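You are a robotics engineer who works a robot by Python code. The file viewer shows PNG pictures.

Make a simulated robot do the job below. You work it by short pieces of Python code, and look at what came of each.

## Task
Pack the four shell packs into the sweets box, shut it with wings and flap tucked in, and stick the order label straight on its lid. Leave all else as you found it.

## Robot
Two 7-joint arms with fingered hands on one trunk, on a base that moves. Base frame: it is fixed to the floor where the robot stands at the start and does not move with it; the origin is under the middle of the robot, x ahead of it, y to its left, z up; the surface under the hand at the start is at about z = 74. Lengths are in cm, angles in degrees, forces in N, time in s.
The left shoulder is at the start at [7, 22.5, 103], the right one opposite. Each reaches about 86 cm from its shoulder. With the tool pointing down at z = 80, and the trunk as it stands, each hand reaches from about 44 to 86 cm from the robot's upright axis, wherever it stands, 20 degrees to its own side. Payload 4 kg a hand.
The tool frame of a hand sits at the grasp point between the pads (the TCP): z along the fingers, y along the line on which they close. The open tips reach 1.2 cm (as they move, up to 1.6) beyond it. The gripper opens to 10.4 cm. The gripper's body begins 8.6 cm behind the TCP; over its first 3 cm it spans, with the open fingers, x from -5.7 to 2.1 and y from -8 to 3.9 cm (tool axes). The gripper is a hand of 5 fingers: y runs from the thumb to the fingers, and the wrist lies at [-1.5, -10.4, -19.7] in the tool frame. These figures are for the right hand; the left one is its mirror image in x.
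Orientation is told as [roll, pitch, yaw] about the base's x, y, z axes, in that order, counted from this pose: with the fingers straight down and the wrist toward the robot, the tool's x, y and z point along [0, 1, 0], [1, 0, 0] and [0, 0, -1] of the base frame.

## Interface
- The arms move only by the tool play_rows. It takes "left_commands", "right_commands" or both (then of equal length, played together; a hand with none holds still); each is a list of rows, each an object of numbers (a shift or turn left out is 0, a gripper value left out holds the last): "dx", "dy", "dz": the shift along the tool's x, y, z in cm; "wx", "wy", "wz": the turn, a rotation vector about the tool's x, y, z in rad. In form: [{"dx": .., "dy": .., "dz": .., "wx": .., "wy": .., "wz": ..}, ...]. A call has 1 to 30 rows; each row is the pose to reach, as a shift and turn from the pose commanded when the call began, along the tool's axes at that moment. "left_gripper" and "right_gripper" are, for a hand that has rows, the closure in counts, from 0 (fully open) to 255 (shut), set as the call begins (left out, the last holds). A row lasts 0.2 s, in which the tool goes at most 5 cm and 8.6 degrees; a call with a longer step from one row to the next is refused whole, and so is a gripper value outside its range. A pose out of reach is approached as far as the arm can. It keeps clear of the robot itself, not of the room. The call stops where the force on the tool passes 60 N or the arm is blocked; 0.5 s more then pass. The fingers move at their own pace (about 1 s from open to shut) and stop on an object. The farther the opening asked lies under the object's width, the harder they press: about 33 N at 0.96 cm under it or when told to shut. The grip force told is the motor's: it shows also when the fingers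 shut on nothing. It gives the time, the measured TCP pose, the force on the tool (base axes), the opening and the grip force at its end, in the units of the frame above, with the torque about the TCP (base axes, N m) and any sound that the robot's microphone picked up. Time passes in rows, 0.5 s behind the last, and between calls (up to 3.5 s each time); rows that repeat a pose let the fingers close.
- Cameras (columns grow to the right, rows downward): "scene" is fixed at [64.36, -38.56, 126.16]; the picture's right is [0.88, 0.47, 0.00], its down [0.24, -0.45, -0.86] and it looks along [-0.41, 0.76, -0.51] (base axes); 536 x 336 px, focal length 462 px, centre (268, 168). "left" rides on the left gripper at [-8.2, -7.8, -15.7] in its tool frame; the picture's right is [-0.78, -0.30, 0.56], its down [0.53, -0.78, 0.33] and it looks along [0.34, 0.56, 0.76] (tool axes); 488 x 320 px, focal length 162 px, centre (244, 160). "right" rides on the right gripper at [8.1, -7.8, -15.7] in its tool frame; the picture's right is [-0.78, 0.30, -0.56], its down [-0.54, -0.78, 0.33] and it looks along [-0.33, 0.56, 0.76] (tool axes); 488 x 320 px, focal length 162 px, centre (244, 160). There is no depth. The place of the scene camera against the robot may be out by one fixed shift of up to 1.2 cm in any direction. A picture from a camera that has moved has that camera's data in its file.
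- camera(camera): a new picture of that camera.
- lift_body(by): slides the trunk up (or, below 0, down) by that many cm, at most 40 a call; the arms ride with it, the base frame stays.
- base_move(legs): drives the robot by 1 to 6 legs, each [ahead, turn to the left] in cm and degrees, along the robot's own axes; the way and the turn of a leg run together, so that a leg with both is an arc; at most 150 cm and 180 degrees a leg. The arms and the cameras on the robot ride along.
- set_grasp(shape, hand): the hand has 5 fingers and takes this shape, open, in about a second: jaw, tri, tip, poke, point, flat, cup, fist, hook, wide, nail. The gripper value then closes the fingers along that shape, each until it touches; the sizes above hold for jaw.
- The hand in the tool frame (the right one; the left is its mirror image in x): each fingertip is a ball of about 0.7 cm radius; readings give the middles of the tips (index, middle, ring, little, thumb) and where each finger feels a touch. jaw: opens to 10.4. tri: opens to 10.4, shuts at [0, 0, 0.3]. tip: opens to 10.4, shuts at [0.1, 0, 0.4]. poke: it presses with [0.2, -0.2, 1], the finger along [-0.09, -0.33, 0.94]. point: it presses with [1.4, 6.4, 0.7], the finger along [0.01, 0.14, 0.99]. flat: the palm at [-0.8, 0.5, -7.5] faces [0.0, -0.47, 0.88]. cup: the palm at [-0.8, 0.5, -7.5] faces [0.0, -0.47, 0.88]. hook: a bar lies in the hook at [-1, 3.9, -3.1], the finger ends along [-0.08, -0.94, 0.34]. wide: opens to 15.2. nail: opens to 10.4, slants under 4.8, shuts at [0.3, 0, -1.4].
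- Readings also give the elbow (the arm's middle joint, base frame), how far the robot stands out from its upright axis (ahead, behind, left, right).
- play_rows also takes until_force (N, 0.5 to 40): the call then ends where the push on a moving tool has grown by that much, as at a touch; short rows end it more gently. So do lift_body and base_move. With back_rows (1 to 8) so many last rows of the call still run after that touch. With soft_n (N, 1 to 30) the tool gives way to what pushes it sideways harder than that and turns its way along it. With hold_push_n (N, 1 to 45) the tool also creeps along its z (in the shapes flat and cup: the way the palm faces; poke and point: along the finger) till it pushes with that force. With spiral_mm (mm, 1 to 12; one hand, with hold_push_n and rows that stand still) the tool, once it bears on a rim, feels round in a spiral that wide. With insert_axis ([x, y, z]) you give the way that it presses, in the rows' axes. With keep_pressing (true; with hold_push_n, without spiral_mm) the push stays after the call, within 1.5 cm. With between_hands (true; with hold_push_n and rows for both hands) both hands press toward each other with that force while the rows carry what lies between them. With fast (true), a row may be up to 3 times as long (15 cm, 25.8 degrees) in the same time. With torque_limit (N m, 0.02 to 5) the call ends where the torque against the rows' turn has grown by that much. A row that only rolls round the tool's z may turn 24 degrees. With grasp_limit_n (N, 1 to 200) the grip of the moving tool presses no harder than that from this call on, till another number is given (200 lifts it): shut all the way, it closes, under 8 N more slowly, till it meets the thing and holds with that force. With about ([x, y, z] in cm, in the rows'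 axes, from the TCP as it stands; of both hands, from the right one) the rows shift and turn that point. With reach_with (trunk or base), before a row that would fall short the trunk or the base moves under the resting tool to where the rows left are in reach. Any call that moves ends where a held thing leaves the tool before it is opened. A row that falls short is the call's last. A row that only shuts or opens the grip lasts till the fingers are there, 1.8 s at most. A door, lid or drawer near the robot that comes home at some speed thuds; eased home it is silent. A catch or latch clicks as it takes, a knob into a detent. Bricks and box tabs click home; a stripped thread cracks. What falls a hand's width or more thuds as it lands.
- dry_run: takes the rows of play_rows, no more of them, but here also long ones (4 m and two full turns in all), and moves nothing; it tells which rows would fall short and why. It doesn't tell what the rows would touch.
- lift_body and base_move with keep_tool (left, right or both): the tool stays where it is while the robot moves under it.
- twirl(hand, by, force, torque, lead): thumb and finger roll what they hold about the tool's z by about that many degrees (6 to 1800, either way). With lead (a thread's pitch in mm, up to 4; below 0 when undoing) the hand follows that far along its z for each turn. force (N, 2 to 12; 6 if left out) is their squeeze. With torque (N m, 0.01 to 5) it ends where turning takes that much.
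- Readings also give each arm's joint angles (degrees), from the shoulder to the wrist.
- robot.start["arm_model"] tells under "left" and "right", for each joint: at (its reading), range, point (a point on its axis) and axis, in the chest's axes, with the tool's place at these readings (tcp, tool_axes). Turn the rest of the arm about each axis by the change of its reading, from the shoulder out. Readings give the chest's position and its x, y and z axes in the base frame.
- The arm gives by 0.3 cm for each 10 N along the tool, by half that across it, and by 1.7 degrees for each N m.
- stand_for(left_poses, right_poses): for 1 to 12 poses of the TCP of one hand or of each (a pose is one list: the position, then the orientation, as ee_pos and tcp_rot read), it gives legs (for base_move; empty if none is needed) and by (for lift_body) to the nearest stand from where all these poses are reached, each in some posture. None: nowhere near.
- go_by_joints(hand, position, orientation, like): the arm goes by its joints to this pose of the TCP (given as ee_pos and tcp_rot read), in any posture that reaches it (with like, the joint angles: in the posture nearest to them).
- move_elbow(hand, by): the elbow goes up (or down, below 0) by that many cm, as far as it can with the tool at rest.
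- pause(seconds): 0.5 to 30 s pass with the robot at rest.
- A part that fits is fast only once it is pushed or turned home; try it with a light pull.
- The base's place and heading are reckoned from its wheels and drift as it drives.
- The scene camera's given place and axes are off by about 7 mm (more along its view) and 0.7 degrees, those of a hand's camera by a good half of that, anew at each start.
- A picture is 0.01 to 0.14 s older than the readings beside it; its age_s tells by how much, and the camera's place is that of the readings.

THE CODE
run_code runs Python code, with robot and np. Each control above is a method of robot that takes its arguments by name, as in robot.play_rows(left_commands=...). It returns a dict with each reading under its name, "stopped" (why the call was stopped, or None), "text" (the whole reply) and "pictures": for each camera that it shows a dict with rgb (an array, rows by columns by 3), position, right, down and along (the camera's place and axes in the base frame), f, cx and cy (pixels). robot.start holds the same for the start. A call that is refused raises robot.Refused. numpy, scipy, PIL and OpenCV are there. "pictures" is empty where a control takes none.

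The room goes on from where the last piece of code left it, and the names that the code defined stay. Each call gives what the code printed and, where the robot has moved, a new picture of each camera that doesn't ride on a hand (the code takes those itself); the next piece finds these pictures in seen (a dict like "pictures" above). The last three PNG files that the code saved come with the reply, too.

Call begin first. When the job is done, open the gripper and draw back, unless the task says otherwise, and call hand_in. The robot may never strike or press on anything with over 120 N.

Request:
begin()

```text
The code runs in /workdir/runs/start0.
time: 0.0
left_ee_pos: [32.23, 42.63, 96.99]
left_tcp_rot: [0.0, 0.0, 0.0]
left_wrist_force: [0.2, -0.1, -0.3]
left_torque: [-0.01, -0.04, 0.0]
left_width: 10.38
left_grip_force: 0.1
left_shape: jaw
left_fingertips: [[-0.6, 5.78, 0.33], [1.1, 5.95, 0.38], [2.8, 6.01, 0.01], [4.27, 5.72, -1.84], [-0.04, -5.9, 0.13]]
left_joint angles: [-7.3, 66.3, 60.7, 132.1, 86.4, -111.2, 22.4]
left_elbow: [6.54, 53.35, 91.22]
right_ee_pos: [57.78, 3.66, 103.65]
right_tcp_rot: [0.1, 0.0, 0.0]
right_wrist_force: [0.3, 0.4, 0.1]
right_torque: [-0.01, 0.01, 0.0]
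right_width: 10.37
right_grip_force: 0.0
right_shape: jaw
right_fingertips: [[0.56, 5.83, 0.3], [-1.18, 5.9, 0.4], [-2.72, 5.88, 0.01], [-4.31, 5.72, -1.88], [-0.04, -5.84, 0.17]]
right_joint angles: [109.3, 9.5, -79.4, 80.5, -108.5, 94.3, -111.3]
right_elbow: [37.93, -25.83, 114.22]
trunk travel left (down, up): [-52.5, 41.5]
robot x, y, heading: [-0.16, 0.05, 0.2]
stands out: [65.3, 27.0, 60.4, 32.8]
chest position: [-0.03, -0.06, 103.01]
chest axes: [[1.0, 0.0, -0.0001], [0.0, 1.0, -0.0002], [0.0001, 0.0002, 1.0]]
at 0 s; pictures: scene
```

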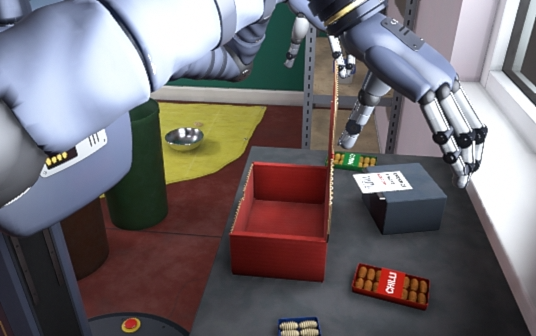

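```python
from PIL import Image
import cv2
print(robot.start.keys())
print(robot.start['arm_model'])
def save(p,name,s=2):
    im=Image.fromarray(np.asarray(p['rgb']).astype(np.uint8))
    im=im.resize((int(im.width*s),int(im.height*s)),Image.LANCZOS)
    im.save(name)
for c in ['scene','left','right']:
    r=robot.camera(camera=c)
    p=r['pictures'][c]
    print({k:v for k,v in p.items() if k!='rgb'})
    save(p,c+'.png',2.5)
print(r['text'])
```

```text
dict_keys(['stopped', 'text', 'time', 'left_ee_pos', 'left_tcp_rot', 'left_wrist_force', 'left_torque', 'left_width', 'left_grip_force', 'left_shape', 'left_fingertips', 'left_joint angles', 'left_elbow', 'right_ee_pos', 'right_tcp_rot', 'right_wrist_force', 'right_torque', 'right_width', 'right_grip_force', 'right_shape', 'right_fingertips', 'right_joint angles', 'right_elbow', 'trunk travel left (down, up)', 'robot x, y, heading', 'stands out', 'chest position', 'chest axes', 'pictures', 'arm_model'])
{'left': {'at': [-7.27, 66.33, 60.66, 132.14, 86.42, -111.25, 22.4], 'range': [[-66.0, 170.0], [-23.0, 147.0], [-147.0, 147.0], [2.0, 144.0], [-164.0, 164.0], [-115.0, 115.0], [-172.0, 172.0]], 'point': [[6.99, 15.48, 0.01], [6.99, 22.48, 0.01], [6.48, 31.55, -3.93], [6.48, 53.41, -11.66], [11.85, 51.71, -3.25], [21.75, 44.22, 13.79], [25.06, 44.22, 9.4]], 'axis': [[0.0, -1.0, -0.0002], [0.992, 0.0, -0.1265], [0.0508, -0.916, 0.398], [0.808, -0.1966, -0.5555], [-0.4694, 0.3552, -0.8084], [-0.3051, -0.9244, -0.229], [-0.6022, 0.001, 0.7984]], 'slides': [False, False, False, False, False, False, False], 'tcp': [32.2, 42.7, -5.93], 'tool_axes': [[0.0009, 1.0, -0.0005], [1.0, -0.0009, 0.0005], [0.0005, -0.0005, -1.0]]}, 'right': {'at': [109.26, 9.45, -79.36, 80.5, -108.55, 94.32, -111.3], 'range': [[-66.0, 170.0], [-23.0,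 147.0], [-147.0, 147.0], [2.0, 144.0], [-164.0, 164.0], [-115.0, 115.0], [-172.0, 172.0]], 'point': [[6.99, -15.52, 0.0], [6.99, -22.52, 0.0], [16.2, -24.15, 3.23], [37.9, -26.0, 11.2], [42.12, -17.43, 14.53], [47.26, 2.15, 20.4], [50.57, 2.15, 16.0]], 'axis': [[0.0, -1.0, -0.0002], [0.33, 0.0002, -0.944], [0.9312, -0.1643, 0.3255], [-0.353, -0.1823, 0.9177], [0.2439, 0.929, 0.2783], [-0.7441, 0.3633, -0.5606], [0.6018, 0.0003, -0.7986]], 'slides': [False, False, False, False, False, False, False], 'tcp': [57.71, 3.66, 0.67], 'tool_axes': [[-0.0001, 1.0, 0.0002], [1.0, 0.0001, 0.0], [0.0, 0.0002, -1.0]]}}
{'position': array([ 64.36, -38.56, 126.16]), 'right': array([0.8822, 0.4708, 0.    ]), 'down': array([ 0.2389, -0.4477, -0.8617]), 'along': array([-0.4057,  0.7602, -0.5074]), 'f': 461.6, 'cx': 268.0, 'cy': 168.0, 'age_s': 0.067}
{'position': array([ 24.44,  34.65, 112.65]), 'right': array([-0.2947, -0.776 , -0.5576]), 'down': array([-0.7774,  0.534 , -0.3324]), 'along': array([ 0.5557,  0.3356, -0.7606]), 'f': 161.8, 'cx': 244.0, 'cy': 160.0, 'age_s': 0.04}
{'position': array([ 49.88,  11.79, 119.44]), 'right': array([ 0.2969, -0.7755,  0.5572]), 'down': array([-0.7764, -0.5359, -0.332 ]), 'along': array([ 0.556 , -0.3341, -0.761 ]), 'f': 161.8, 'cx': 244.0, 'cy': 160.0, 'age_s': 0.039}
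taken
at 0 s; pictures: scene.png, left.png, right.png
```

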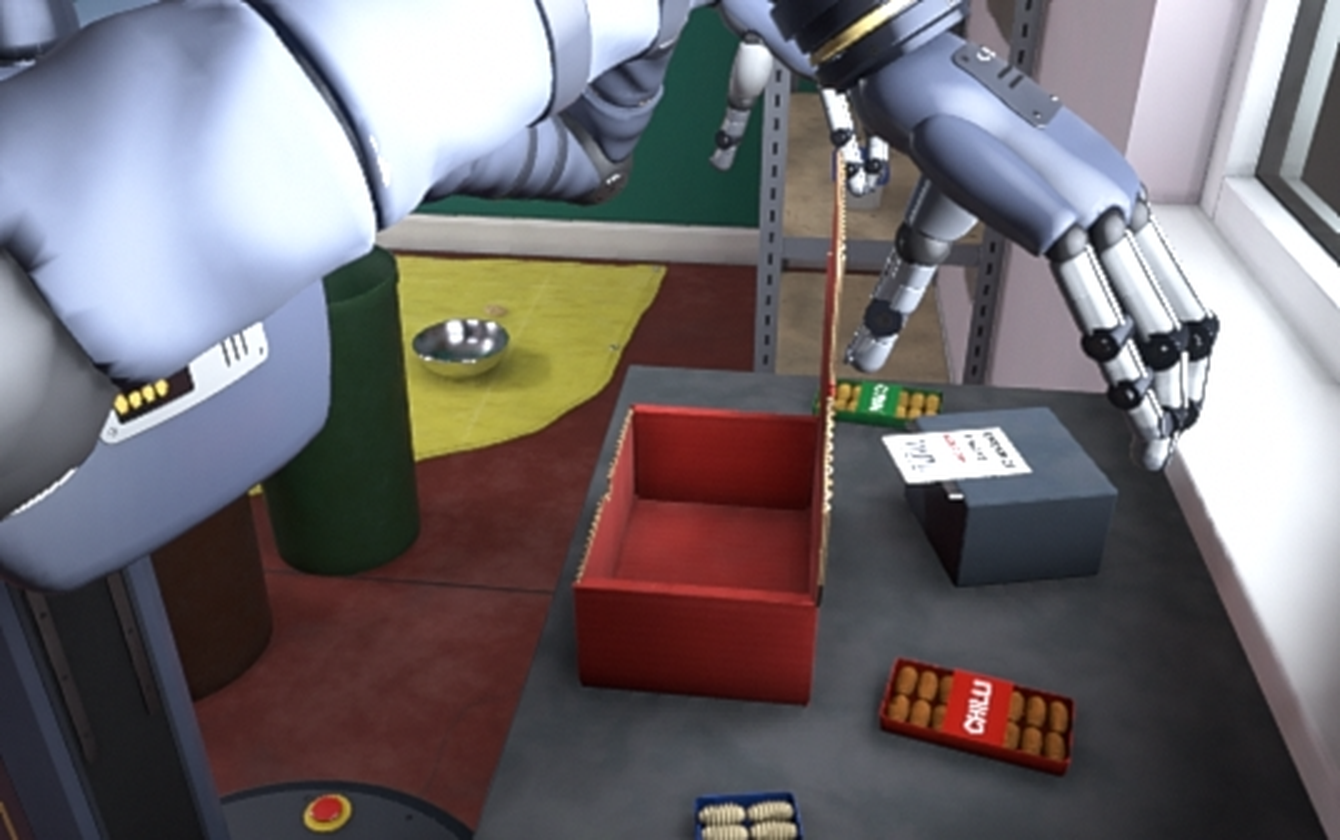

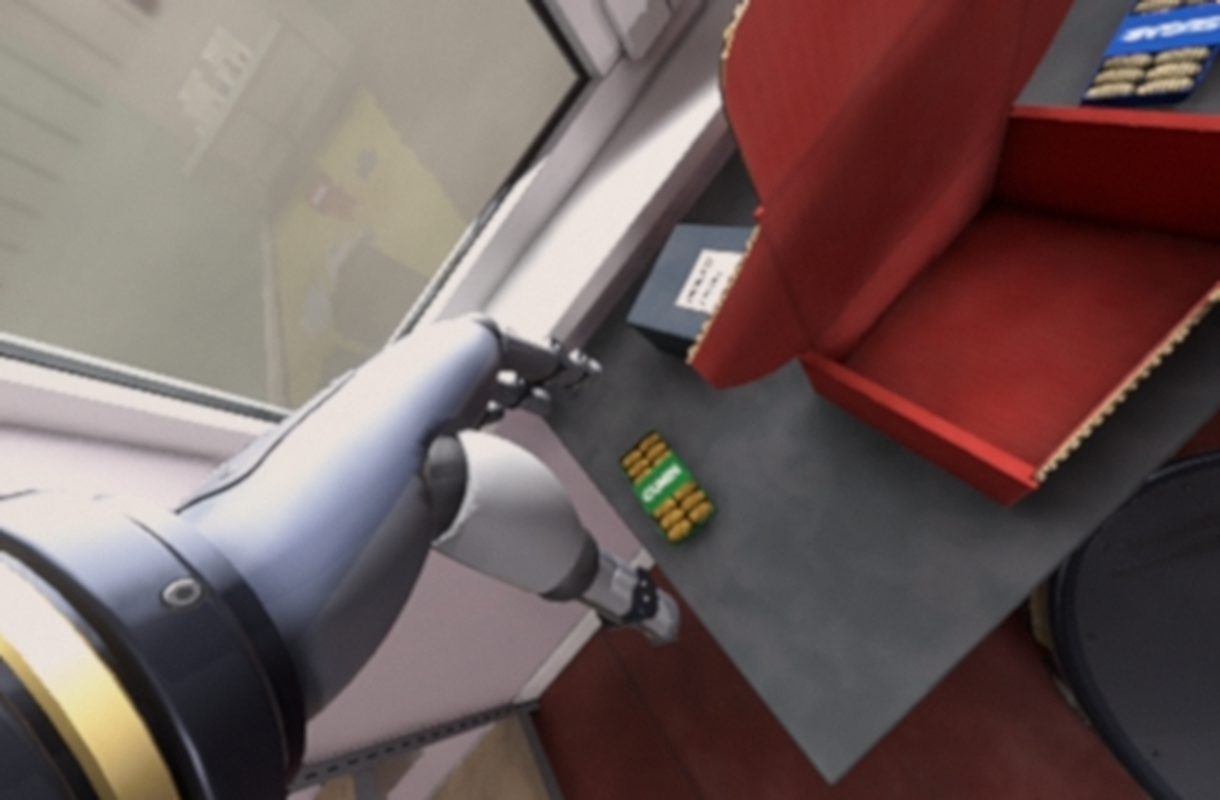

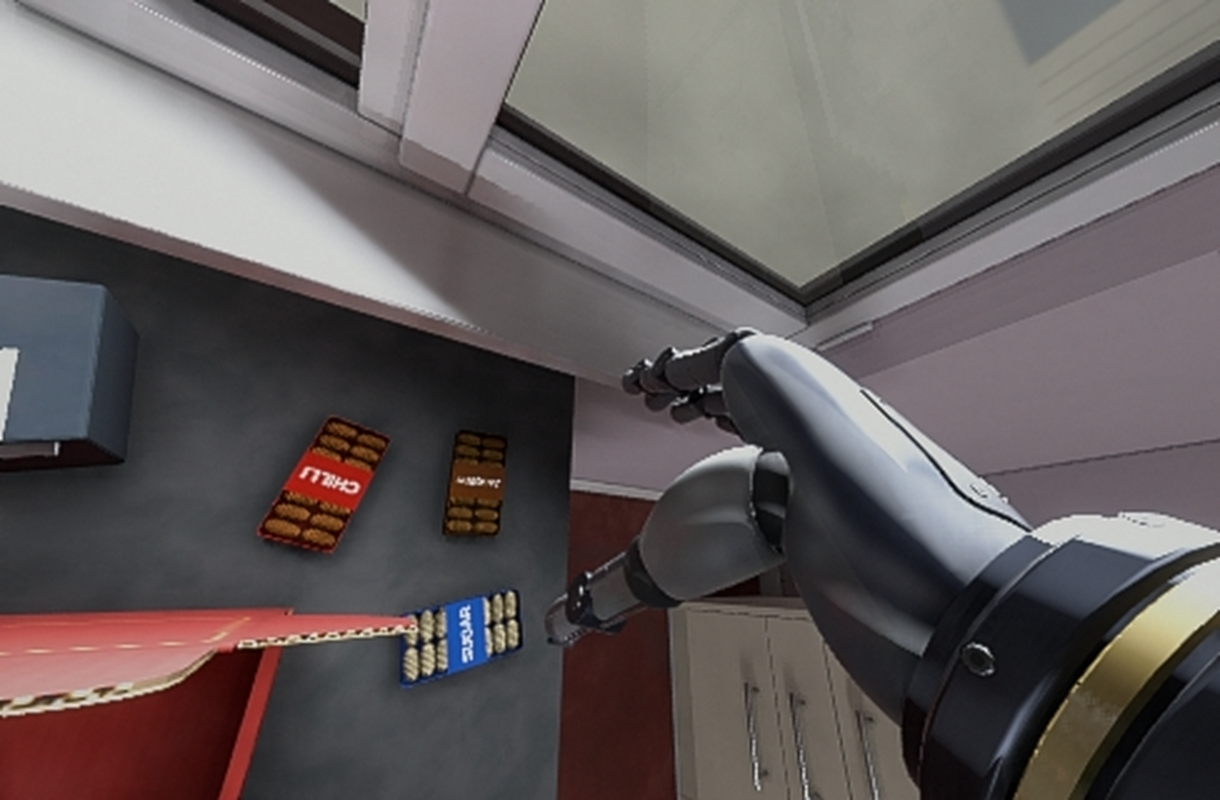

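```python
from scipy.spatial.transform import Rotation as Rot
np.set_printoptions(precision=2,suppress=True,linewidth=150)
def ray(p,u,v):
    d=np.array(p['along'])+np.array(p['right'])*(u-p['cx'])/p['f']+np.array(p['down'])*(v-p['cy'])/p['f']
    return np.array(p['position']),d/np.linalg.norm(d)
def onz(p,u,v,z,s=1):
    o,d=ray(p,(u+.5)/s-.5 if s!=1 else u,(v+.5)/s-.5 if s!=1 else v); return o+d*(z-o[2])/d[2]
def proj(p,X):
    d=np.array(X)-p['position']; a=d@p['along']
    return np.array([p['cx']+p['f']*(d@p['right'])/a,p['cy']+p['f']*(d@p['down'])/a])
def tri(obs):
    A=np.zeros((3,3));b=np.zeros(3);R=[]
    for p,u,v,s in obs:
        o,d=ray(p,(u+.5)/s-.5,(v+.5)/s-.5);M=np.eye(3)-np.outer(d,d);A+=M;b+=M@o;R.append((M,o))
    X=np.linalg.solve(A,b)
    return X,[round(float(np.linalg.norm(M@(X-o))),2) for M,o in R]
P0={c:robot.camera(camera=c)['pictures'][c] for c in ['scene','left','right']}
S,L,Rr=P0['scene'],P0['left'],P0['right']
for n,(u,v) in dict(bl=(583,683),br=(808,702),tabl=(630,366),tabn=(470,838),tabb=(1190,520),tabb2=(1338,820),tabf=(1080,390),ch1=(880,727),ch2=(1065,772),dis1=(958,584),dis2=(1098,573)).items():
    print(n,onz(S,u,v,74,2.5))
print('far front top',tri([(S,632,406,2.5),(L,1030,487,2.5)]))
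print('far back top',tri([(S,820,417,2.5),(L,803,352,2.5)]))
print('near back top',tri([(S,820,598,2.5),(L,1012,108,2.5),(Rr,283,645,2.5)]))
print('table corner',tri([(S,630,366,2.5),(L,835,783,2.5)]))
print('cumin',tri([(S,877,398,2.5),(L,665,485,2.5)]))
print('chilli',tri([(S,978,708,2.5),(Rr,330,482,2.5)]))
print('disp',tri([(S,1115,490,2.5),(Rr,103,286,2.5)]))
for n,(u,v) in dict(sugar=(465,635),jag=(478,482),tab1=(573,375),tab2=(558,798),tab3=(0,205)).items():
    print(n,onz(Rr,u,v,75,2.5))
```

```text
bl [33.32  7.62 74.  ]
br [46.73 12.85 74.  ]
tabl [14.25 46.95 74.  ]
tabn [34.25 -5.67 74.  ]
tabb [65.42 45.18 74.  ]
tabb2 [76.47 18.26 74.  ]
tabf [53.68 62.55 74.  ]
ch1 [51.44 12.94 74.  ]
ch2 [62.22 14.62 74.  ]
dis1 [51.74 28.91 74.  ]
dis2 [60.37 34.96 74.  ]
far front top (array([26.13, 27.07, 82.76]), [0.11, 0.11])
far back top (array([39.53, 31.67, 83.17]), [0.14, 0.14])
near back top (array([46.79, 11.67, 83.3 ]), [0.52, 0.57, 1.04])
table corner (array([14.98, 45.87, 74.68]), [0.08, 0.08])
cumin (array([38.65, 48.41, 76.21]), [0.06, 0.06])
chilli (array([56.72, 15.21, 76.06]), [0.09, 0.09])
disp (array([60.53, 33.01, 82.56]), [0.25, 0.25])
sugar [49.86 -2.27 75.  ]
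jag [63.19  3.56 75.  ]
tab1 [82.3  -0.98 75.  ]
tab2 [ 40.48 -17.3   75.  ]
tab3 [64.78 45.58 75.  ]
at 0 s; pictures: none, as the robot has not moved
```

```python
R0=np.array([[0,1,0],[1,0,0],[0,0,-1.]]).T
def rpy2R(rpy): return Rot.from_euler('xyz',rpy,degrees=True).as_matrix()@R0
def R2rpy(R): return Rot.from_matrix(R@R0.T).as_euler('xyz',degrees=True)
ST={'r':robot.start}
def upd(r):
    if 'left_ee_pos' in r: ST['r']=r
    return r
def pose(h):
    r=ST['r']; return np.array(r[h+'_ee_pos'],float),rpy2R(r[h+'_tcp_rot'])
def brief(r=None,hs=('left','right')):
    r=r or ST['r']
    print('t',r.get('time'),'stopped',r.get('stopped'))
    for h in hs:
        print(h,r[h+'_ee_pos'],r[h+'_tcp_rot'],'F',r[h+'_wrist_force'],'w',r[h+'_width'],'g',r[h+'_grip_force'],'q',r[h+'_joint angles'],'el',r[h+'_elbow'])
PICS=[]
def shot(c,name=None,s=2.5):
    p=robot.camera(camera=c)['pictures'][c]; PICS.append(p)
    save(p,name or c+'.png',s); print('pic',len(PICS)-1,c,p['position']); return p
def crop(p,box,name,s=6):
    im=Image.fromarray(np.asarray(p['rgb']).astype(np.uint8)).crop(box)
    im.resize((im.width*s,im.height*s),Image.BICUBIC).save(name)
print('green bin',onz(S,345,570,0,2.5),'brown',onz(S,220,690,0,2.5))
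r=upd(robot.lift_body(by=18)); print(r['text'])
shot('left');shot('right');shot('scene')
```

```text
green bin [-62.82  77.52   0.  ] brown [-59.32  45.47  -0.  ]
time: 2.8
left_ee_pos: [32.2, 42.83, 114.93]
left_tcp_rot: [0.0, 0.0, 0.1]
left_wrist_force: [-0.5, -0.2, -0.2]
left_torque: [0.02, 0.0, -0.02]
left_width: 10.38
left_grip_force: 0.1
left_shape: jaw
left_fingertips: [[-0.6, 5.78, 0.33], [1.1, 5.95, 0.38], [2.8, 6.01, 0.01], [4.27, 5.72, -1.84], [-0.04, -5.9, 0.13]]
left_joint angles: [-7.3, 66.5, 60.9, 132.0, 86.7, -111.3, 22.5]
left_elbow: [6.48, 53.38, 108.78]
right_ee_pos: [57.81, 3.64, 121.49]
right_tcp_rot: [0.1, 0.1, 0.0]
right_wrist_force: [0.6, -0.1, 0.3]
right_torque: [0.01, 0.04, 0.03]
right_width: 10.37
right_grip_force: 0.0
right_shape: jaw
right_fingertips: [[0.56, 5.83, 0.3], [-1.18, 5.9, 0.4], [-2.72, 5.88, 0.01], [-4.31, 5.72, -1.88], [-0.04, -5.84, 0.17]]
right_joint angles: [109.4, 9.5, -79.4, 80.3, -108.4, 94.3, -111.5]
right_elbow: [37.94, -26.09, 132.06]
trunk travel left (down, up): [-70.5, 23.5]
robot x, y, heading: [-0.16, 0.05, 0.2]
stands out: [65.4, 27.0, 60.5, 32.8]
chest position: [0.17, 0.01, 120.77]
chest axes: [[1.0, 0.0, -0.0005], [0.0, 1.0, -0.0003], [0.0005, 0.0003, 1.0]]
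pic 0 left [ 24.3   34.67 130.62]
pic 1 right [ 49.93  11.78 137.33]
pic 2 scene [ 64.36 -38.56 126.16]
at 3 s; pictures: scene, left.png, right.png, scene.png
```

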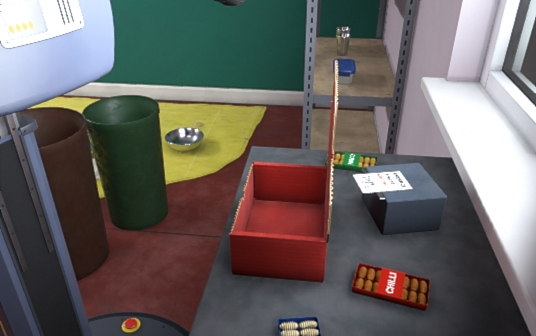

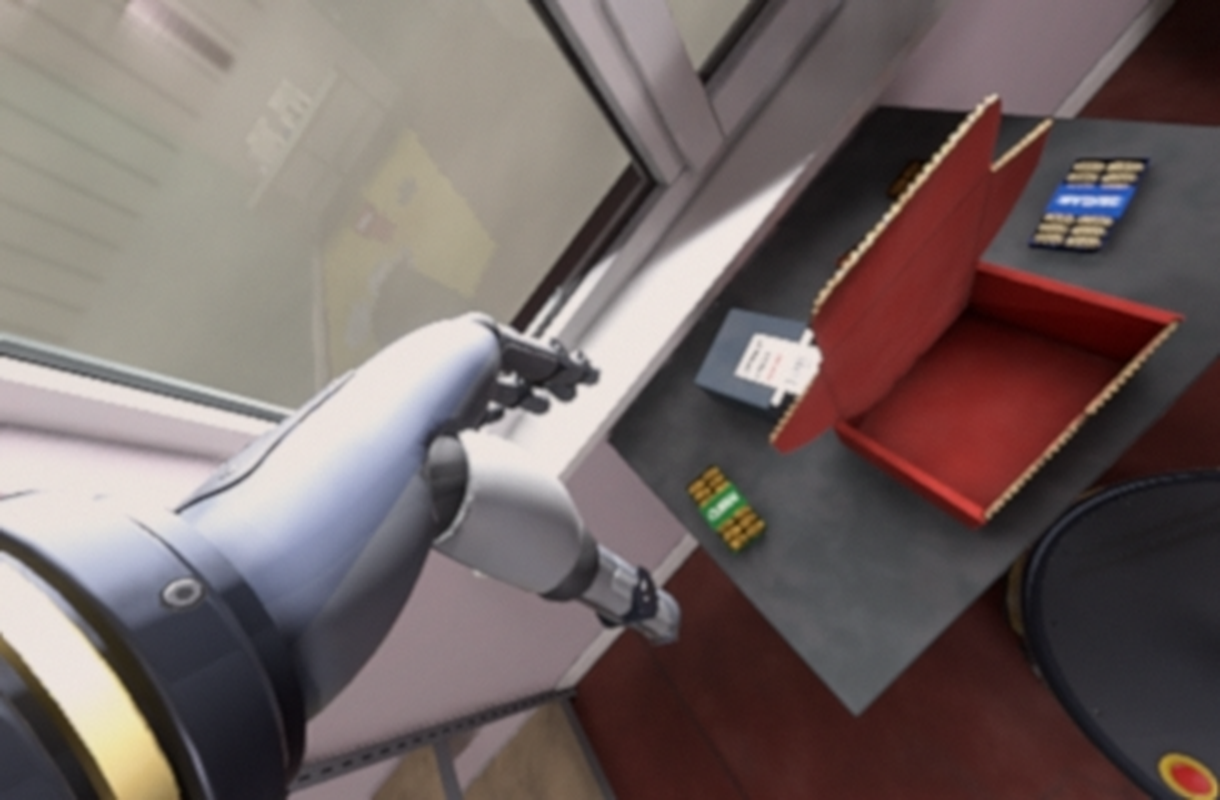

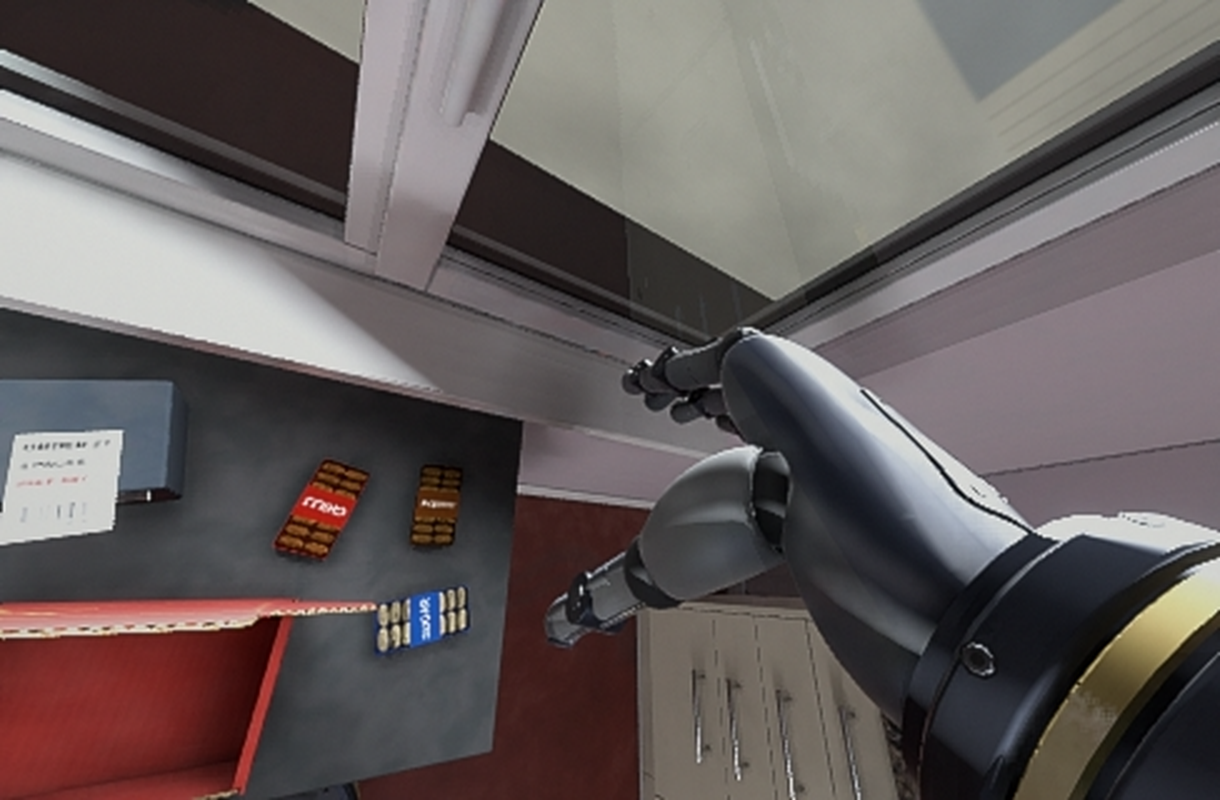

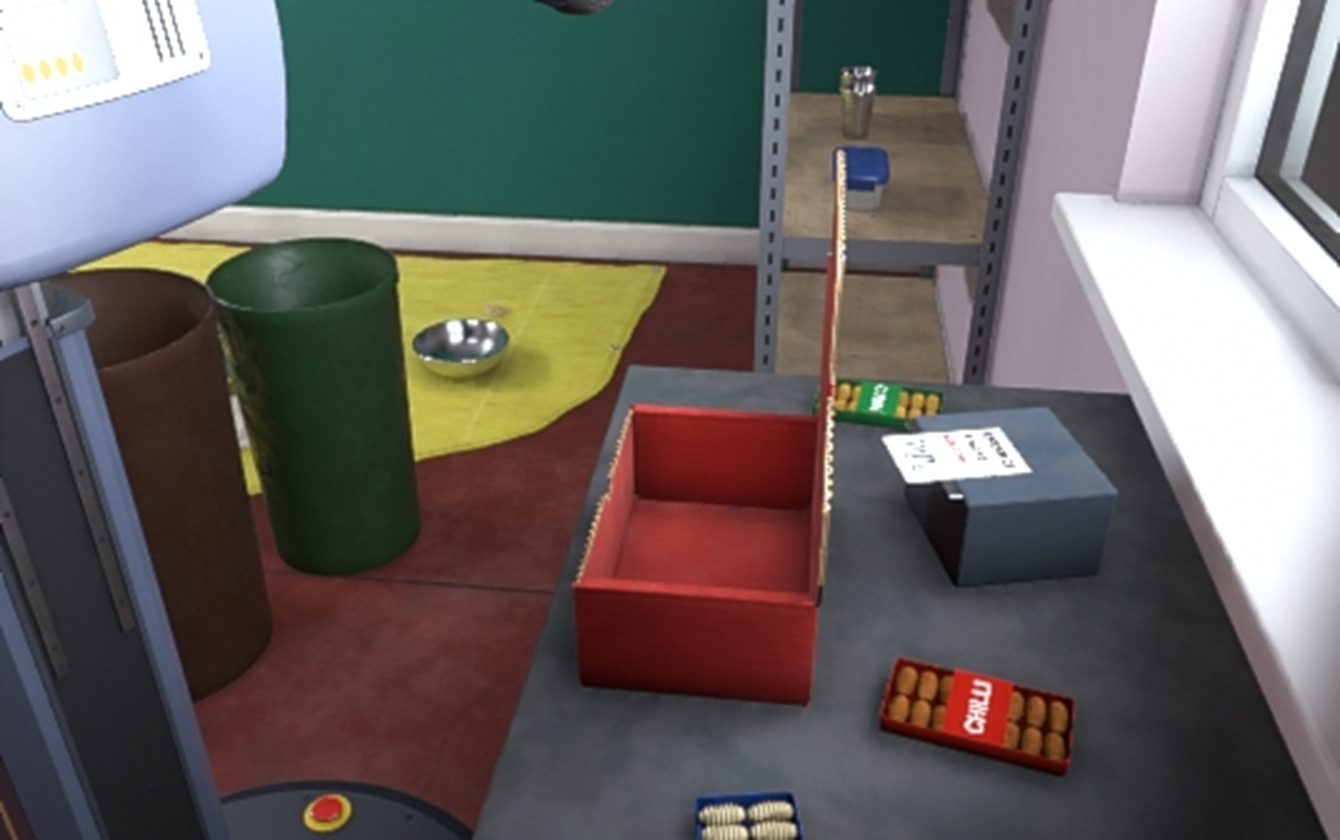

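```python
print('shelf post',onz(PICS[0],565,692,0,2.5))
print('cab',onz(PICS[1],640,600,0,2.5),onz(PICS[1],890,790,60,2.5))
r=upd(robot.base_move(legs=[[-16,0],[0,20.6]])); print(r['text'])
shot('left');shot('right');shot('scene')
```

```text
shelf post [ 28.44 146.91   0.  ]
cab [ 80.17 -89.9    0.  ] [  51.46 -142.37   60.  ]
time: 5.9
left_ee_pos: [-0.51, 51.14, 115.04]
left_tcp_rot: [-0.1, 0.1, 19.6]
left_wrist_force: [0.4, -1.2, 0.3]
left_torque: [-0.02, 0.01, 0.02]
left_width: 10.38
left_grip_force: 0.1
left_shape: jaw
left_fingertips: [[-0.6, 5.78, 0.33], [1.1, 5.95, 0.38], [2.8, 6.01, 0.01], [4.27, 5.72, -1.84], [-0.04, -5.9, 0.13]]
left_joint angles: [-7.3, 66.6, 60.8, 132.0, 86.7, -111.3, 22.5]
left_elbow: [-28.28, 52.91, 109.16]
right_ee_pos: [36.82, 22.81, 121.57]
right_tcp_rot: [0.0, 0.0, 19.6]
right_wrist_force: [-0.7, -0.7, -0.2]
right_torque: [0.0, -0.02, 0.01]
right_width: 10.36
right_grip_force: 0.0
right_shape: jaw
right_fingertips: [[0.56, 5.83, 0.3], [-1.18, 5.9, 0.4], [-2.72, 5.88, 0.01], [-4.31, 5.72, -1.88], [-0.04, -5.84, 0.17]]
right_joint angles: [109.5, 9.4, -79.4, 80.3, -108.3, 94.4, -111.4]
right_elbow: [27.89, -11.51, 132.07]
trunk travel left (down, up): [-70.3, 23.7]
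robot x, y, heading: [-15.97, 0.03, 19.4]
stands out: [65.3, 27.0, 60.4, 32.8]
chest position: [-16.42, 0.07, 120.73]
chest axes: [[0.9419, 0.3359, -0.0003], [-0.3359, 0.9419, 0.0001], [0.0003, 0.0001, 1.0]]
pic 3 left [ -5.07  40.86 130.69]
pic 4 right [ 26.64  27.86 137.45]
pic 5 scene [ 64.36 -38.55 126.16]
at 6 s; pictures: scene, left.png, right.png, scene.png
```

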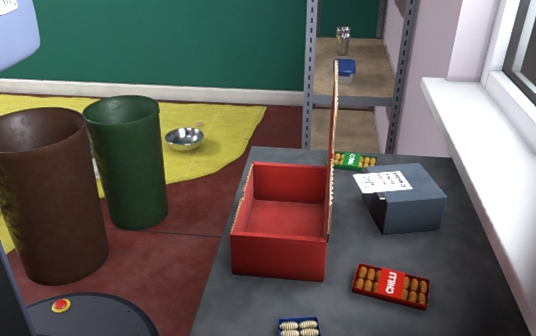

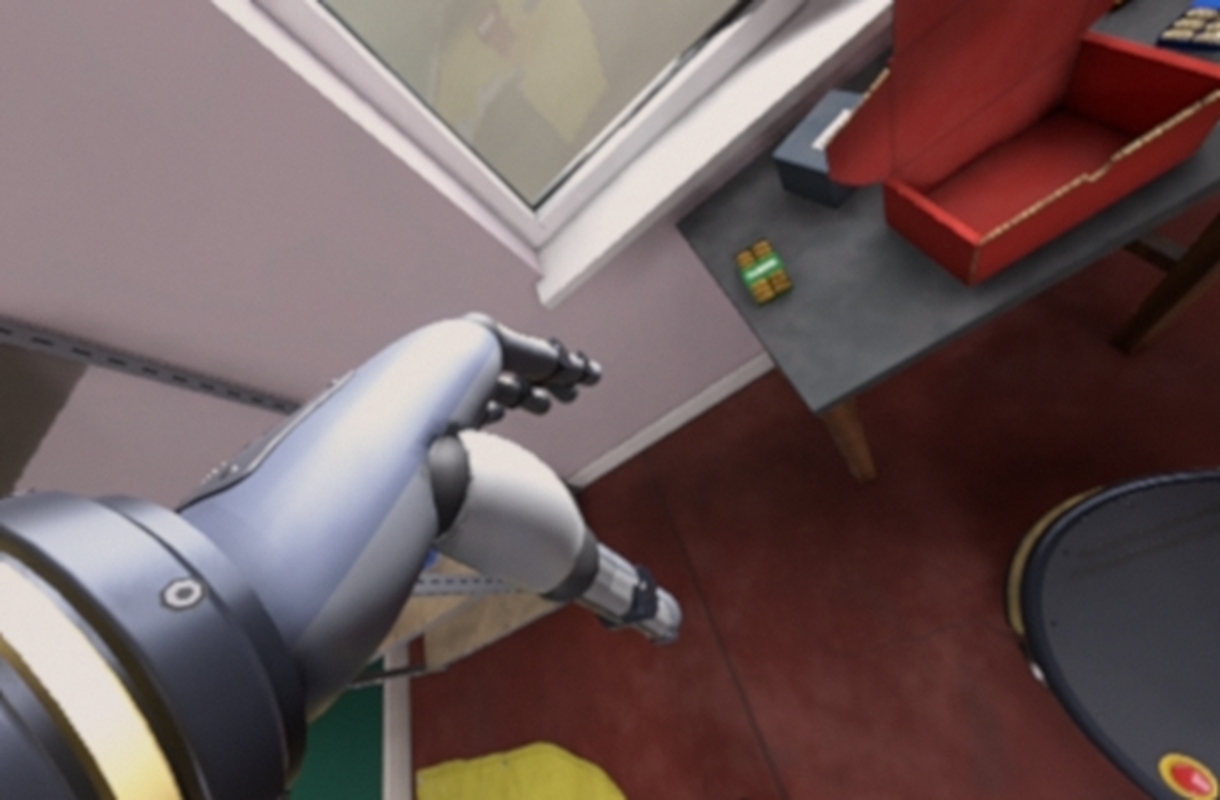

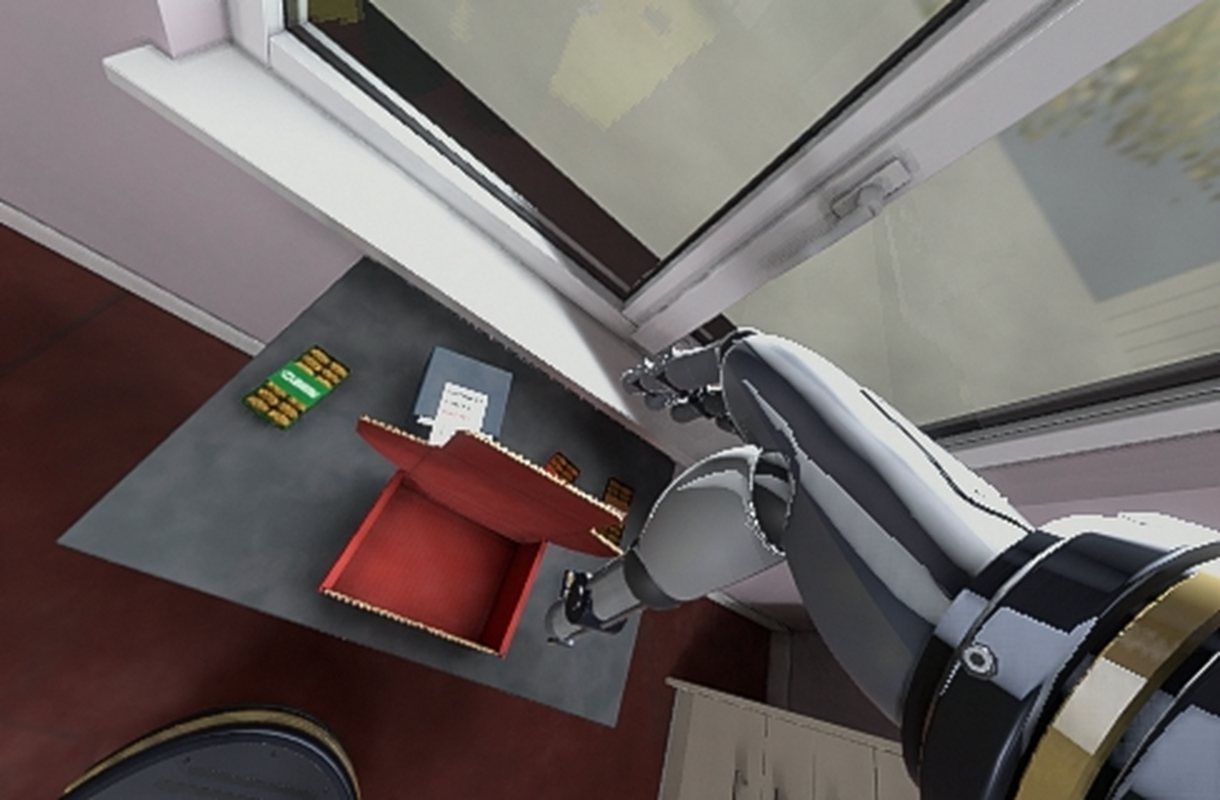

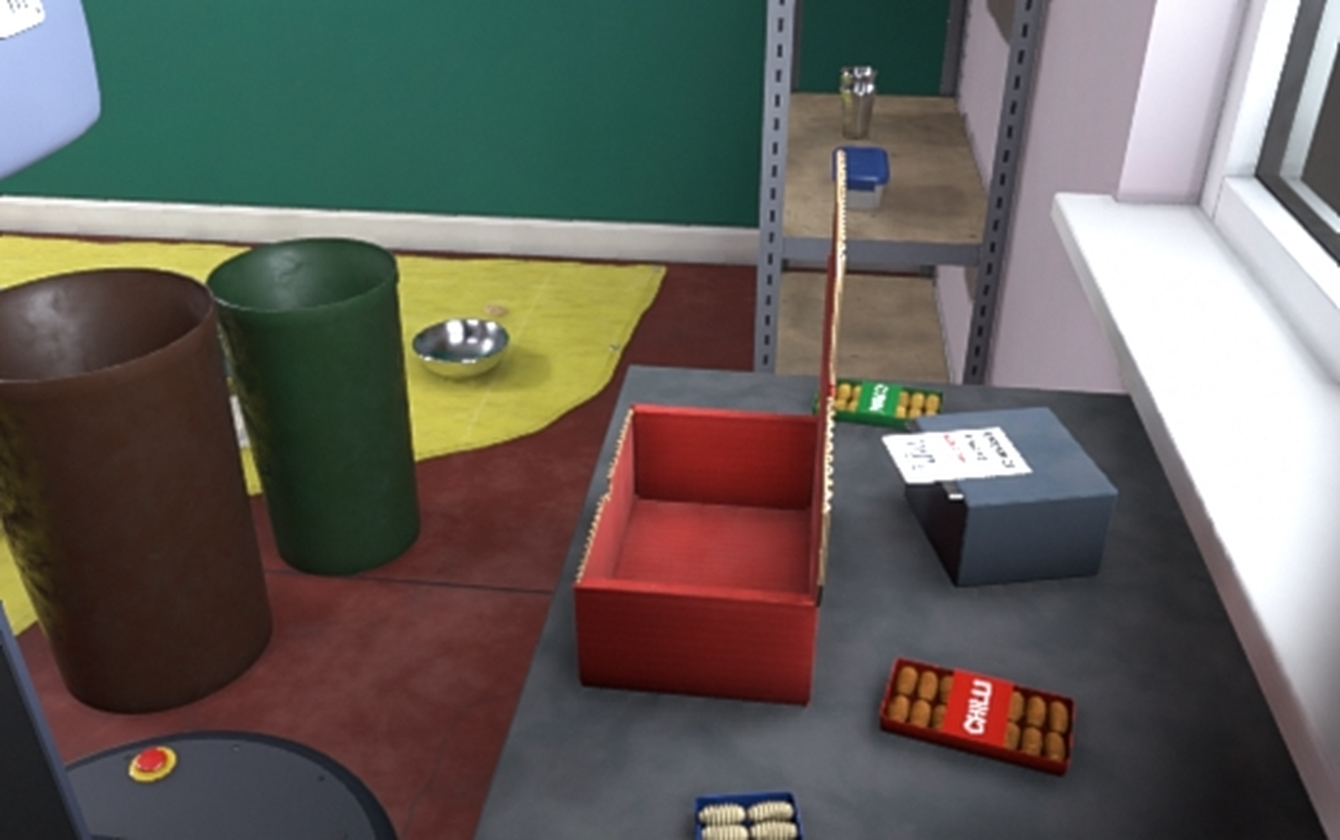

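```python
from scipy.optimize import least_squares
AM=robot.start['arm_model']
TH=20.5
RW=Rot.from_euler('z',TH,degrees=True).as_matrix()
def toW(p): return RW.T@np.array(p,float)
def toB(p): return RW@np.array(p,float)
def poseW(h):
    p,R=pose(h); return RW.T@p,RW.T@R
def fk_c(h,q,pts=False):
    m=AM[h]; R=np.eye(3); t=np.zeros(3); P=[]
    for i in range(7):
        a=np.array(m['axis'][i]);a=a/np.linalg.norm(a);c=np.array(m['point'][i])
        P.append(R@c+t)
        Ri=Rot.from_rotvec(a*np.radians(q[i]-m['at'][i])).as_matrix()
        t=t+R@(c-Ri@c);R=R@Ri
    out=(R@np.array(m['tcp'])+t,R@np.array(m['tool_axes']).T)
    return out+(P,) if pts else out
def chest():
    r=ST['r']; return RW.T@np.array(r['chest position']),RW.T@np.array(r['chest axes']).T
def fk(h,q,ch=None):
    c,C=ch or chest(); p,R,P=fk_c(h,q,True); return c+C@p,C@R,[c+C@x for x in P]
for h in ['left','right']:
    print(fk(h,ST['r'][h+'_joint angles'])[:2],poseW(h))
def ik(h,p,R,q0,ch=None,wq=0.002):
    rg=np.array(AM[h]['range']); c,C=ch or chest()
    pc=C.T@(np.array(p)-c);Rc=C.T@R
    q0=np.clip(np.array(q0,float),rg[:,0]+1.1,rg[:,1]-1.1)
    def f(q):
        a,B=fk_c(h,q); return np.r_[a-pc,20*Rot.from_matrix(B@Rc.T).as_rotvec(),wq*(q-q0)]
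    s=least_squares(f,q0,bounds=(rg[:,0]+1,rg[:,1]-1),max_nfev=60)
    return s.x,np.linalg.norm(s.fun[:6])
def iks(h,p,R,n=12,ch=None):
    rg=np.array(AM[h]['range']);out=[];rs=np.random.RandomState(0)
    for i in range(n):
        q,e=ik(h,p,R,rs.uniform(rg[:,0],rg[:,1])*0.7,ch)
        if e<0.2:
            mg=np.min(np.minimum(q-rg[:,0],rg[:,1]-q)); out.append((round(mg),q.round(),fk(h,q,ch)[2][3].round()))
    return sorted(out,key=lambda x:-x[0])
print(chest())
for h,p in [('right',[42,0,85]),('right',[55,-18,76]),('left',[53,32,76]),('left',[42,10,80])]:
    print(h,p)
    for s in iks(h,p,rpy2R([0,0,0]))[:6]: print('  ',s)
```

```text
(array([ 17.46,  48.02, 114.92]), array([[ 0.02,  1.  , -0.  ],
       [ 1.  , -0.02, -0.  ],
       [-0.  , -0.  , -1.  ]])) (array([ 17.43,  48.08, 115.04]), array([[ 0.02,  1.  , -0.  ],
       [ 1.  , -0.02, -0.  ],
       [-0.  , -0.  , -1.  ]]))
(array([ 42.38,   8.58, 121.54]), array([[ 0.02,  1.  , -0.  ],
       [ 1.  , -0.02, -0.  ],
       [-0.  , -0.  , -1.  ]])) (array([ 42.48,   8.47, 121.57]), array([[ 0.02,  1.  ,  0.  ],
       [ 1.  , -0.02,  0.  ],
       [ 0.  ,  0.  , -1.  ]]))
(array([-15.36,   5.82, 120.73]), array([[ 1.  ,  0.02,  0.  ],
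       [-0.02,  1.  , -0.  ],
       [-0.  ,  0.  ,  1.  ]]))
right [42, 0, 85]
   (35, array([  85.,   23., -112.,   96.,   42.,  -62.,   93.]), array([ 22., -28., 117.]))
   (29, array([ 32.,   9., -40.,  96.,   4., -86.,  40.]), array([ 10., -21.,  94.]))
   (23, array([ 26.,   0., -29.,  96.,  -5., -86.,  28.]), array([  7., -16.,  92.]))
   (19, array([  71.,   26.,  -94.,   96., -145.,   71.,  -99.]), array([ 20., -30., 111.]))
   (11, array([  58.,   25.,  -76.,   96., -153.,   77., -111.]), array([ 17., -29., 105.]))
   (10, array([ 21., -13., -16.,  96., -16., -83.,  13.]), array([ 5., -9., 91.]))
right [55, -18, 76]
   (43, array([ 45.,  20., -40.,  54.,  27., -50.,  21.]), array([ 15., -27., 100.]))
   (39, array([  69.,   28., -100.,   54., -125.,   34., -131.]), array([ 19., -31., 110.]))
   (33, array([ 40.,  10., -18.,  54.,  14., -54.,   8.]), array([ 14., -23.,  97.]))
   (30, array([ 39.,   7., -11.,  54.,  10., -55.,   4.]), array([ 14., -21.,  97.]))
   (27, array([  57.,   27.,  -72.,   54., -137.,   42., -143.]), array([ 17., -30., 105.]))
   (22, array([ 39.,  -1.,   7.,  54.,  -1., -56.,  -7.]), array([ 14., -17.,  96.]))
left [53, 32, 76]
   (50, array([ 40.,  27., -39.,  63.,  29., -52.,  23.]), array([13., 42., 99.]))
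   (36, array([ 34.,  13., -10.,  63.,  14., -58.,   5.]), array([12., 35., 95.]))
   (34, array([ 33.,  11.,  -6.,  63.,  12., -59.,   2.]), array([12., 34., 95.]))
   (32, array([  63.,   37.,  -89.,   63., -132.,   37., -131.]), array([ 17.,  46., 108.]))
   (26, array([ 33.,   3.,   7.,  63.,   4., -60.,  -7.]), array([12., 30., 94.]))
   (25, array([  53.,   35.,  -69.,   63., -139.,   44., -141.]), array([ 15.,  45., 104.]))
left [42, 10, 80]
   (36, array([  77.,   21., -111.,   91.,   35.,  -62.,   94.]), array([ 23.,  38., 113.]))
   (32, array([ 29.,   9., -42.,  91.,   1., -79.,  43.]), array([ 9., 32., 93.]))
   (21, array([ 21.,  -2., -26.,  91., -10., -78.,  28.]), array([ 5., 26., 91.]))
   (13, array([  65.,   24.,  -94.,   91., -151.,   68.,  -97.]), array([ 20.,  39., 108.]))
   (12, array([ 18., -11., -17.,  91., -17., -76.,  18.]), array([ 3., 21., 91.]))
   (7, array([ 16., -16., -12.,  91., -20., -74.,  12.]), array([ 3., 18., 91.]))
at 6 s; pictures: none, as the robot has not moved
```

```python
def rows_for(p0,Rc,wps,step=3.5,rstep=7.0):
    # wps: list of (p,R) in W ; straight interpolation
    rows=[];pa,Ra=p0,Rc
    for pb,Rb in wps:
        pb=np.array(pb,float)
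        rv=Rot.from_matrix(Ra.T@Rb).as_rotvec()
        n=max(1,int(np.ceil(max(np.linalg.norm(pb-pa)/step,np.degrees(np.linalg.norm(rv))/rstep))))
        for i in range(1,n+1):
            rows.append((pa+(pb-pa)*i/n,Ra@Rot.from_rotvec(rv*i/n).as_matrix()))
        pa,Ra=pb,Rb
    return rows
def rel(p0,Rc,P):
    out=[]
    for p,R in P:
        d=Rc.T@(np.array(p)-p0);w=Rot.from_matrix(Rc.T@R).as_rotvec()
        out.append(dict(dx=float(d[0]),dy=float(d[1]),dz=float(d[2]),wx=float(w[0]),wy=float(w[1]),wz=float(w[2])))
    return out
def asR(o): 
    o=np.array(o,float); return o if o.shape==(3,3) else rpy2R(o)
def st(h):
    p,R=poseW(h);r=ST['r']
    print(h,'W',p,R2rpy(R).round(1),'F',toW(r[h+'_wrist_force']).round(1),'w',r[h+'_width'],'g',r[h+'_grip_force'],'q',np.round(r[h+'_joint angles']).astype(int),'stop',r.get('stopped'))
def goto(h,p=None,o=None,g=None,step=3.5,rstep=7.0,via=(),quiet=False,**kw):
    p0,Rc=poseW(h)
    wps=[(a,asR(b) if b is not None else Rc) for a,b in via]+[(p0 if p is None else p,Rc if o is None else asR(o))]
    P=rows_for(p0,Rc,wps,step,rstep)
    while P:
        p0,Rc=poseW(h)
        a={h+'_commands':rel(p0,Rc,P[:30])}
        if g is not None:a[h+'_gripper']=g
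        r=upd(robot.play_rows(**a,**kw));P=P[30:]
        if r['stopped']:break
    if not quiet: st(h)
    return r
def gj(h,p,o,like=None):
    R=RW@asR(o); a=dict(hand=h,position=[float(x) for x in toB(p)],orientation=[float(x) for x in R2rpy(R)])
    if like is not None:a['like']=[float(x) for x in like]
    r=upd(robot.go_by_joints(**a));st(h);return r
def WP(p):
    q=dict(p)
    for k in ['position','right','down','along']: q[k]=RW.T@np.array(p[k])
    return q
def shot(c,name=None,s=2.5):
    p=WP(robot.camera(camera=c)['pictures'][c]); PICS.append(p)
    if name!=False: save(p,name or c+'.png',s)
    print('pic',len(PICS)-1,c,p['position']); return p
PICS=[WP(p) for p in PICS]
P0={k:WP(v) for k,v in P0.items()}
NAT=[30,20,-40,90,10,-65,35]
for h,p,o in [('right',[28,-20,110],[0,-20,0]),('left',[28,30,105],[0,-20,0])]:
    q,e=ik(h,p,rpy2R(o),NAT);print(q,e)
    try: gj(h,p,o,q)
    except robot.Refused as e: print('refused',e)
shot('left');shot('right')
```

```text
[ 49.91  71.09 -30.64 143.    53.19 -84.92  58.18] 2.2156096689110405
refused it found no way there; nothing moved
[  22.23   34.27   -1.06  143.     31.77 -105.85   29.36] 3.4073516362800103
refused it found no way there; nothing moved
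pic 6 left [  9.56  40.05 130.69]
pic 7 right [ 34.71  16.77 137.45]
at 6 s; pictures: scene, left.png, right.png
```

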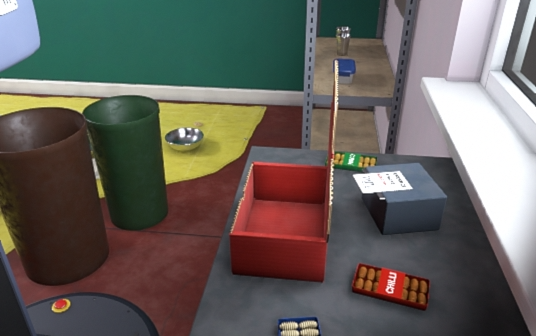

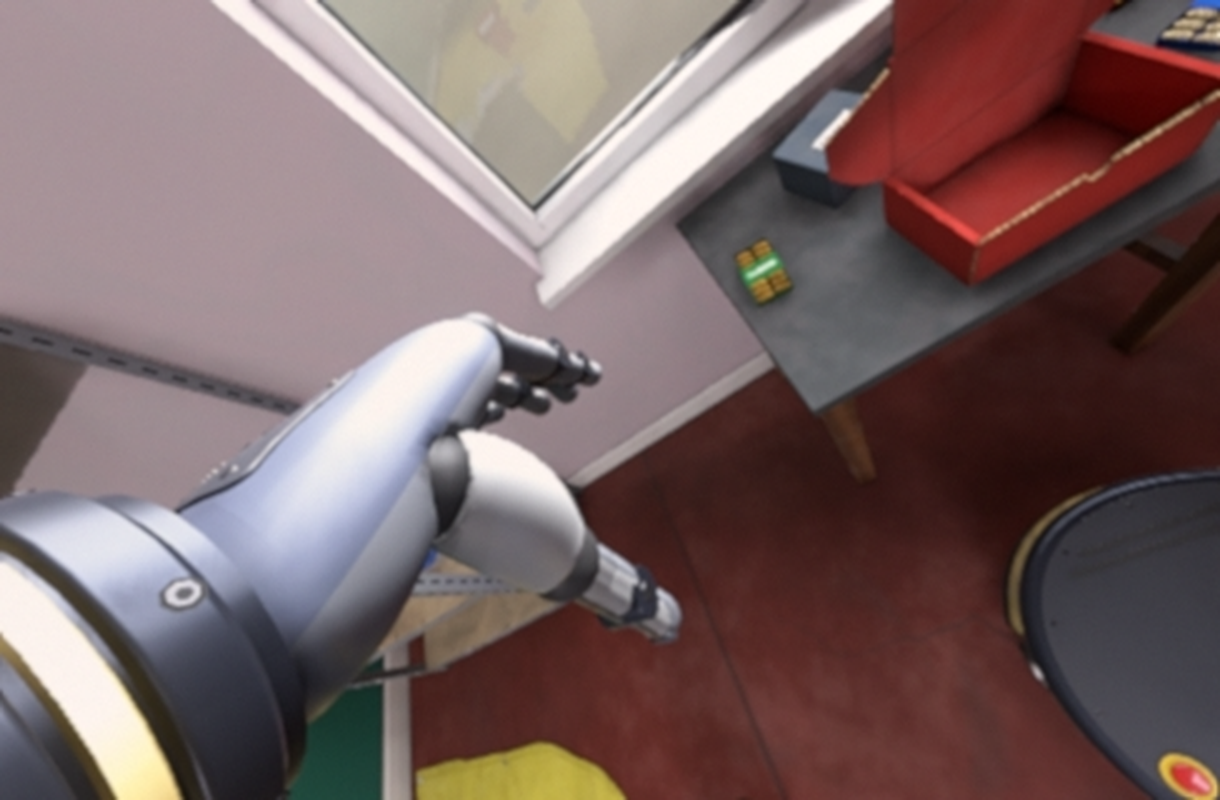

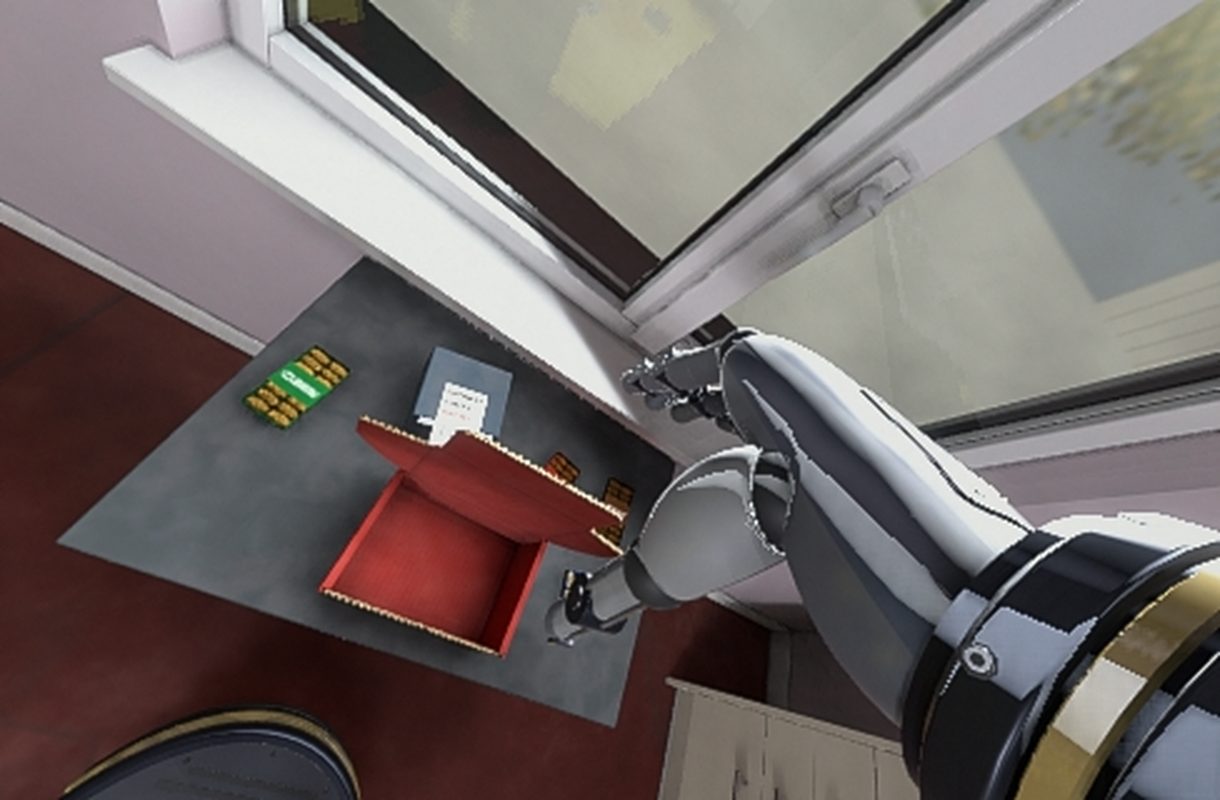

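```python
for h,p,o in [('right',[38,-25,112],[0,-15,10]),('left',[35,32,103],[0,-15,-10])]:
    q,e=ik(h,p,rpy2R(o),NAT);print(q,e)
    if e<0.3:
        try: gj(h,p,o,q)
        except robot.Refused as e: print('refused',e)
shot('left');shot('right')
```

```text
[ 40.71  50.11  -7.9  120.85  53.81 -90.23  21.61] 0.0009370075976475658
right W [ 38.02 -25.01 112.01] [ -0.1 -15.2   9.9] F [-0.7  0.2  0.3] w 10.37 g 0.0 q [ 51  67 -28 121  62 -74  32] stop None
[ 19.85  51.32  -7.05 132.68  42.46 -80.98  29.64] 0.0011421718749381434
left W [ 35.07  31.97 102.93] [  0.1 -15.  -10. ] F [ 0.2 -0.4  0.3] w 10.38 g 0.1 q [ 23  60 -14 133  44 -75  37] stop None
pic 8 left [ 22.16  25.94 116.12]
pic 9 right [ 25.17 -18.98 125.15]
at 13 s; pictures: scene, left.png, right.png
```

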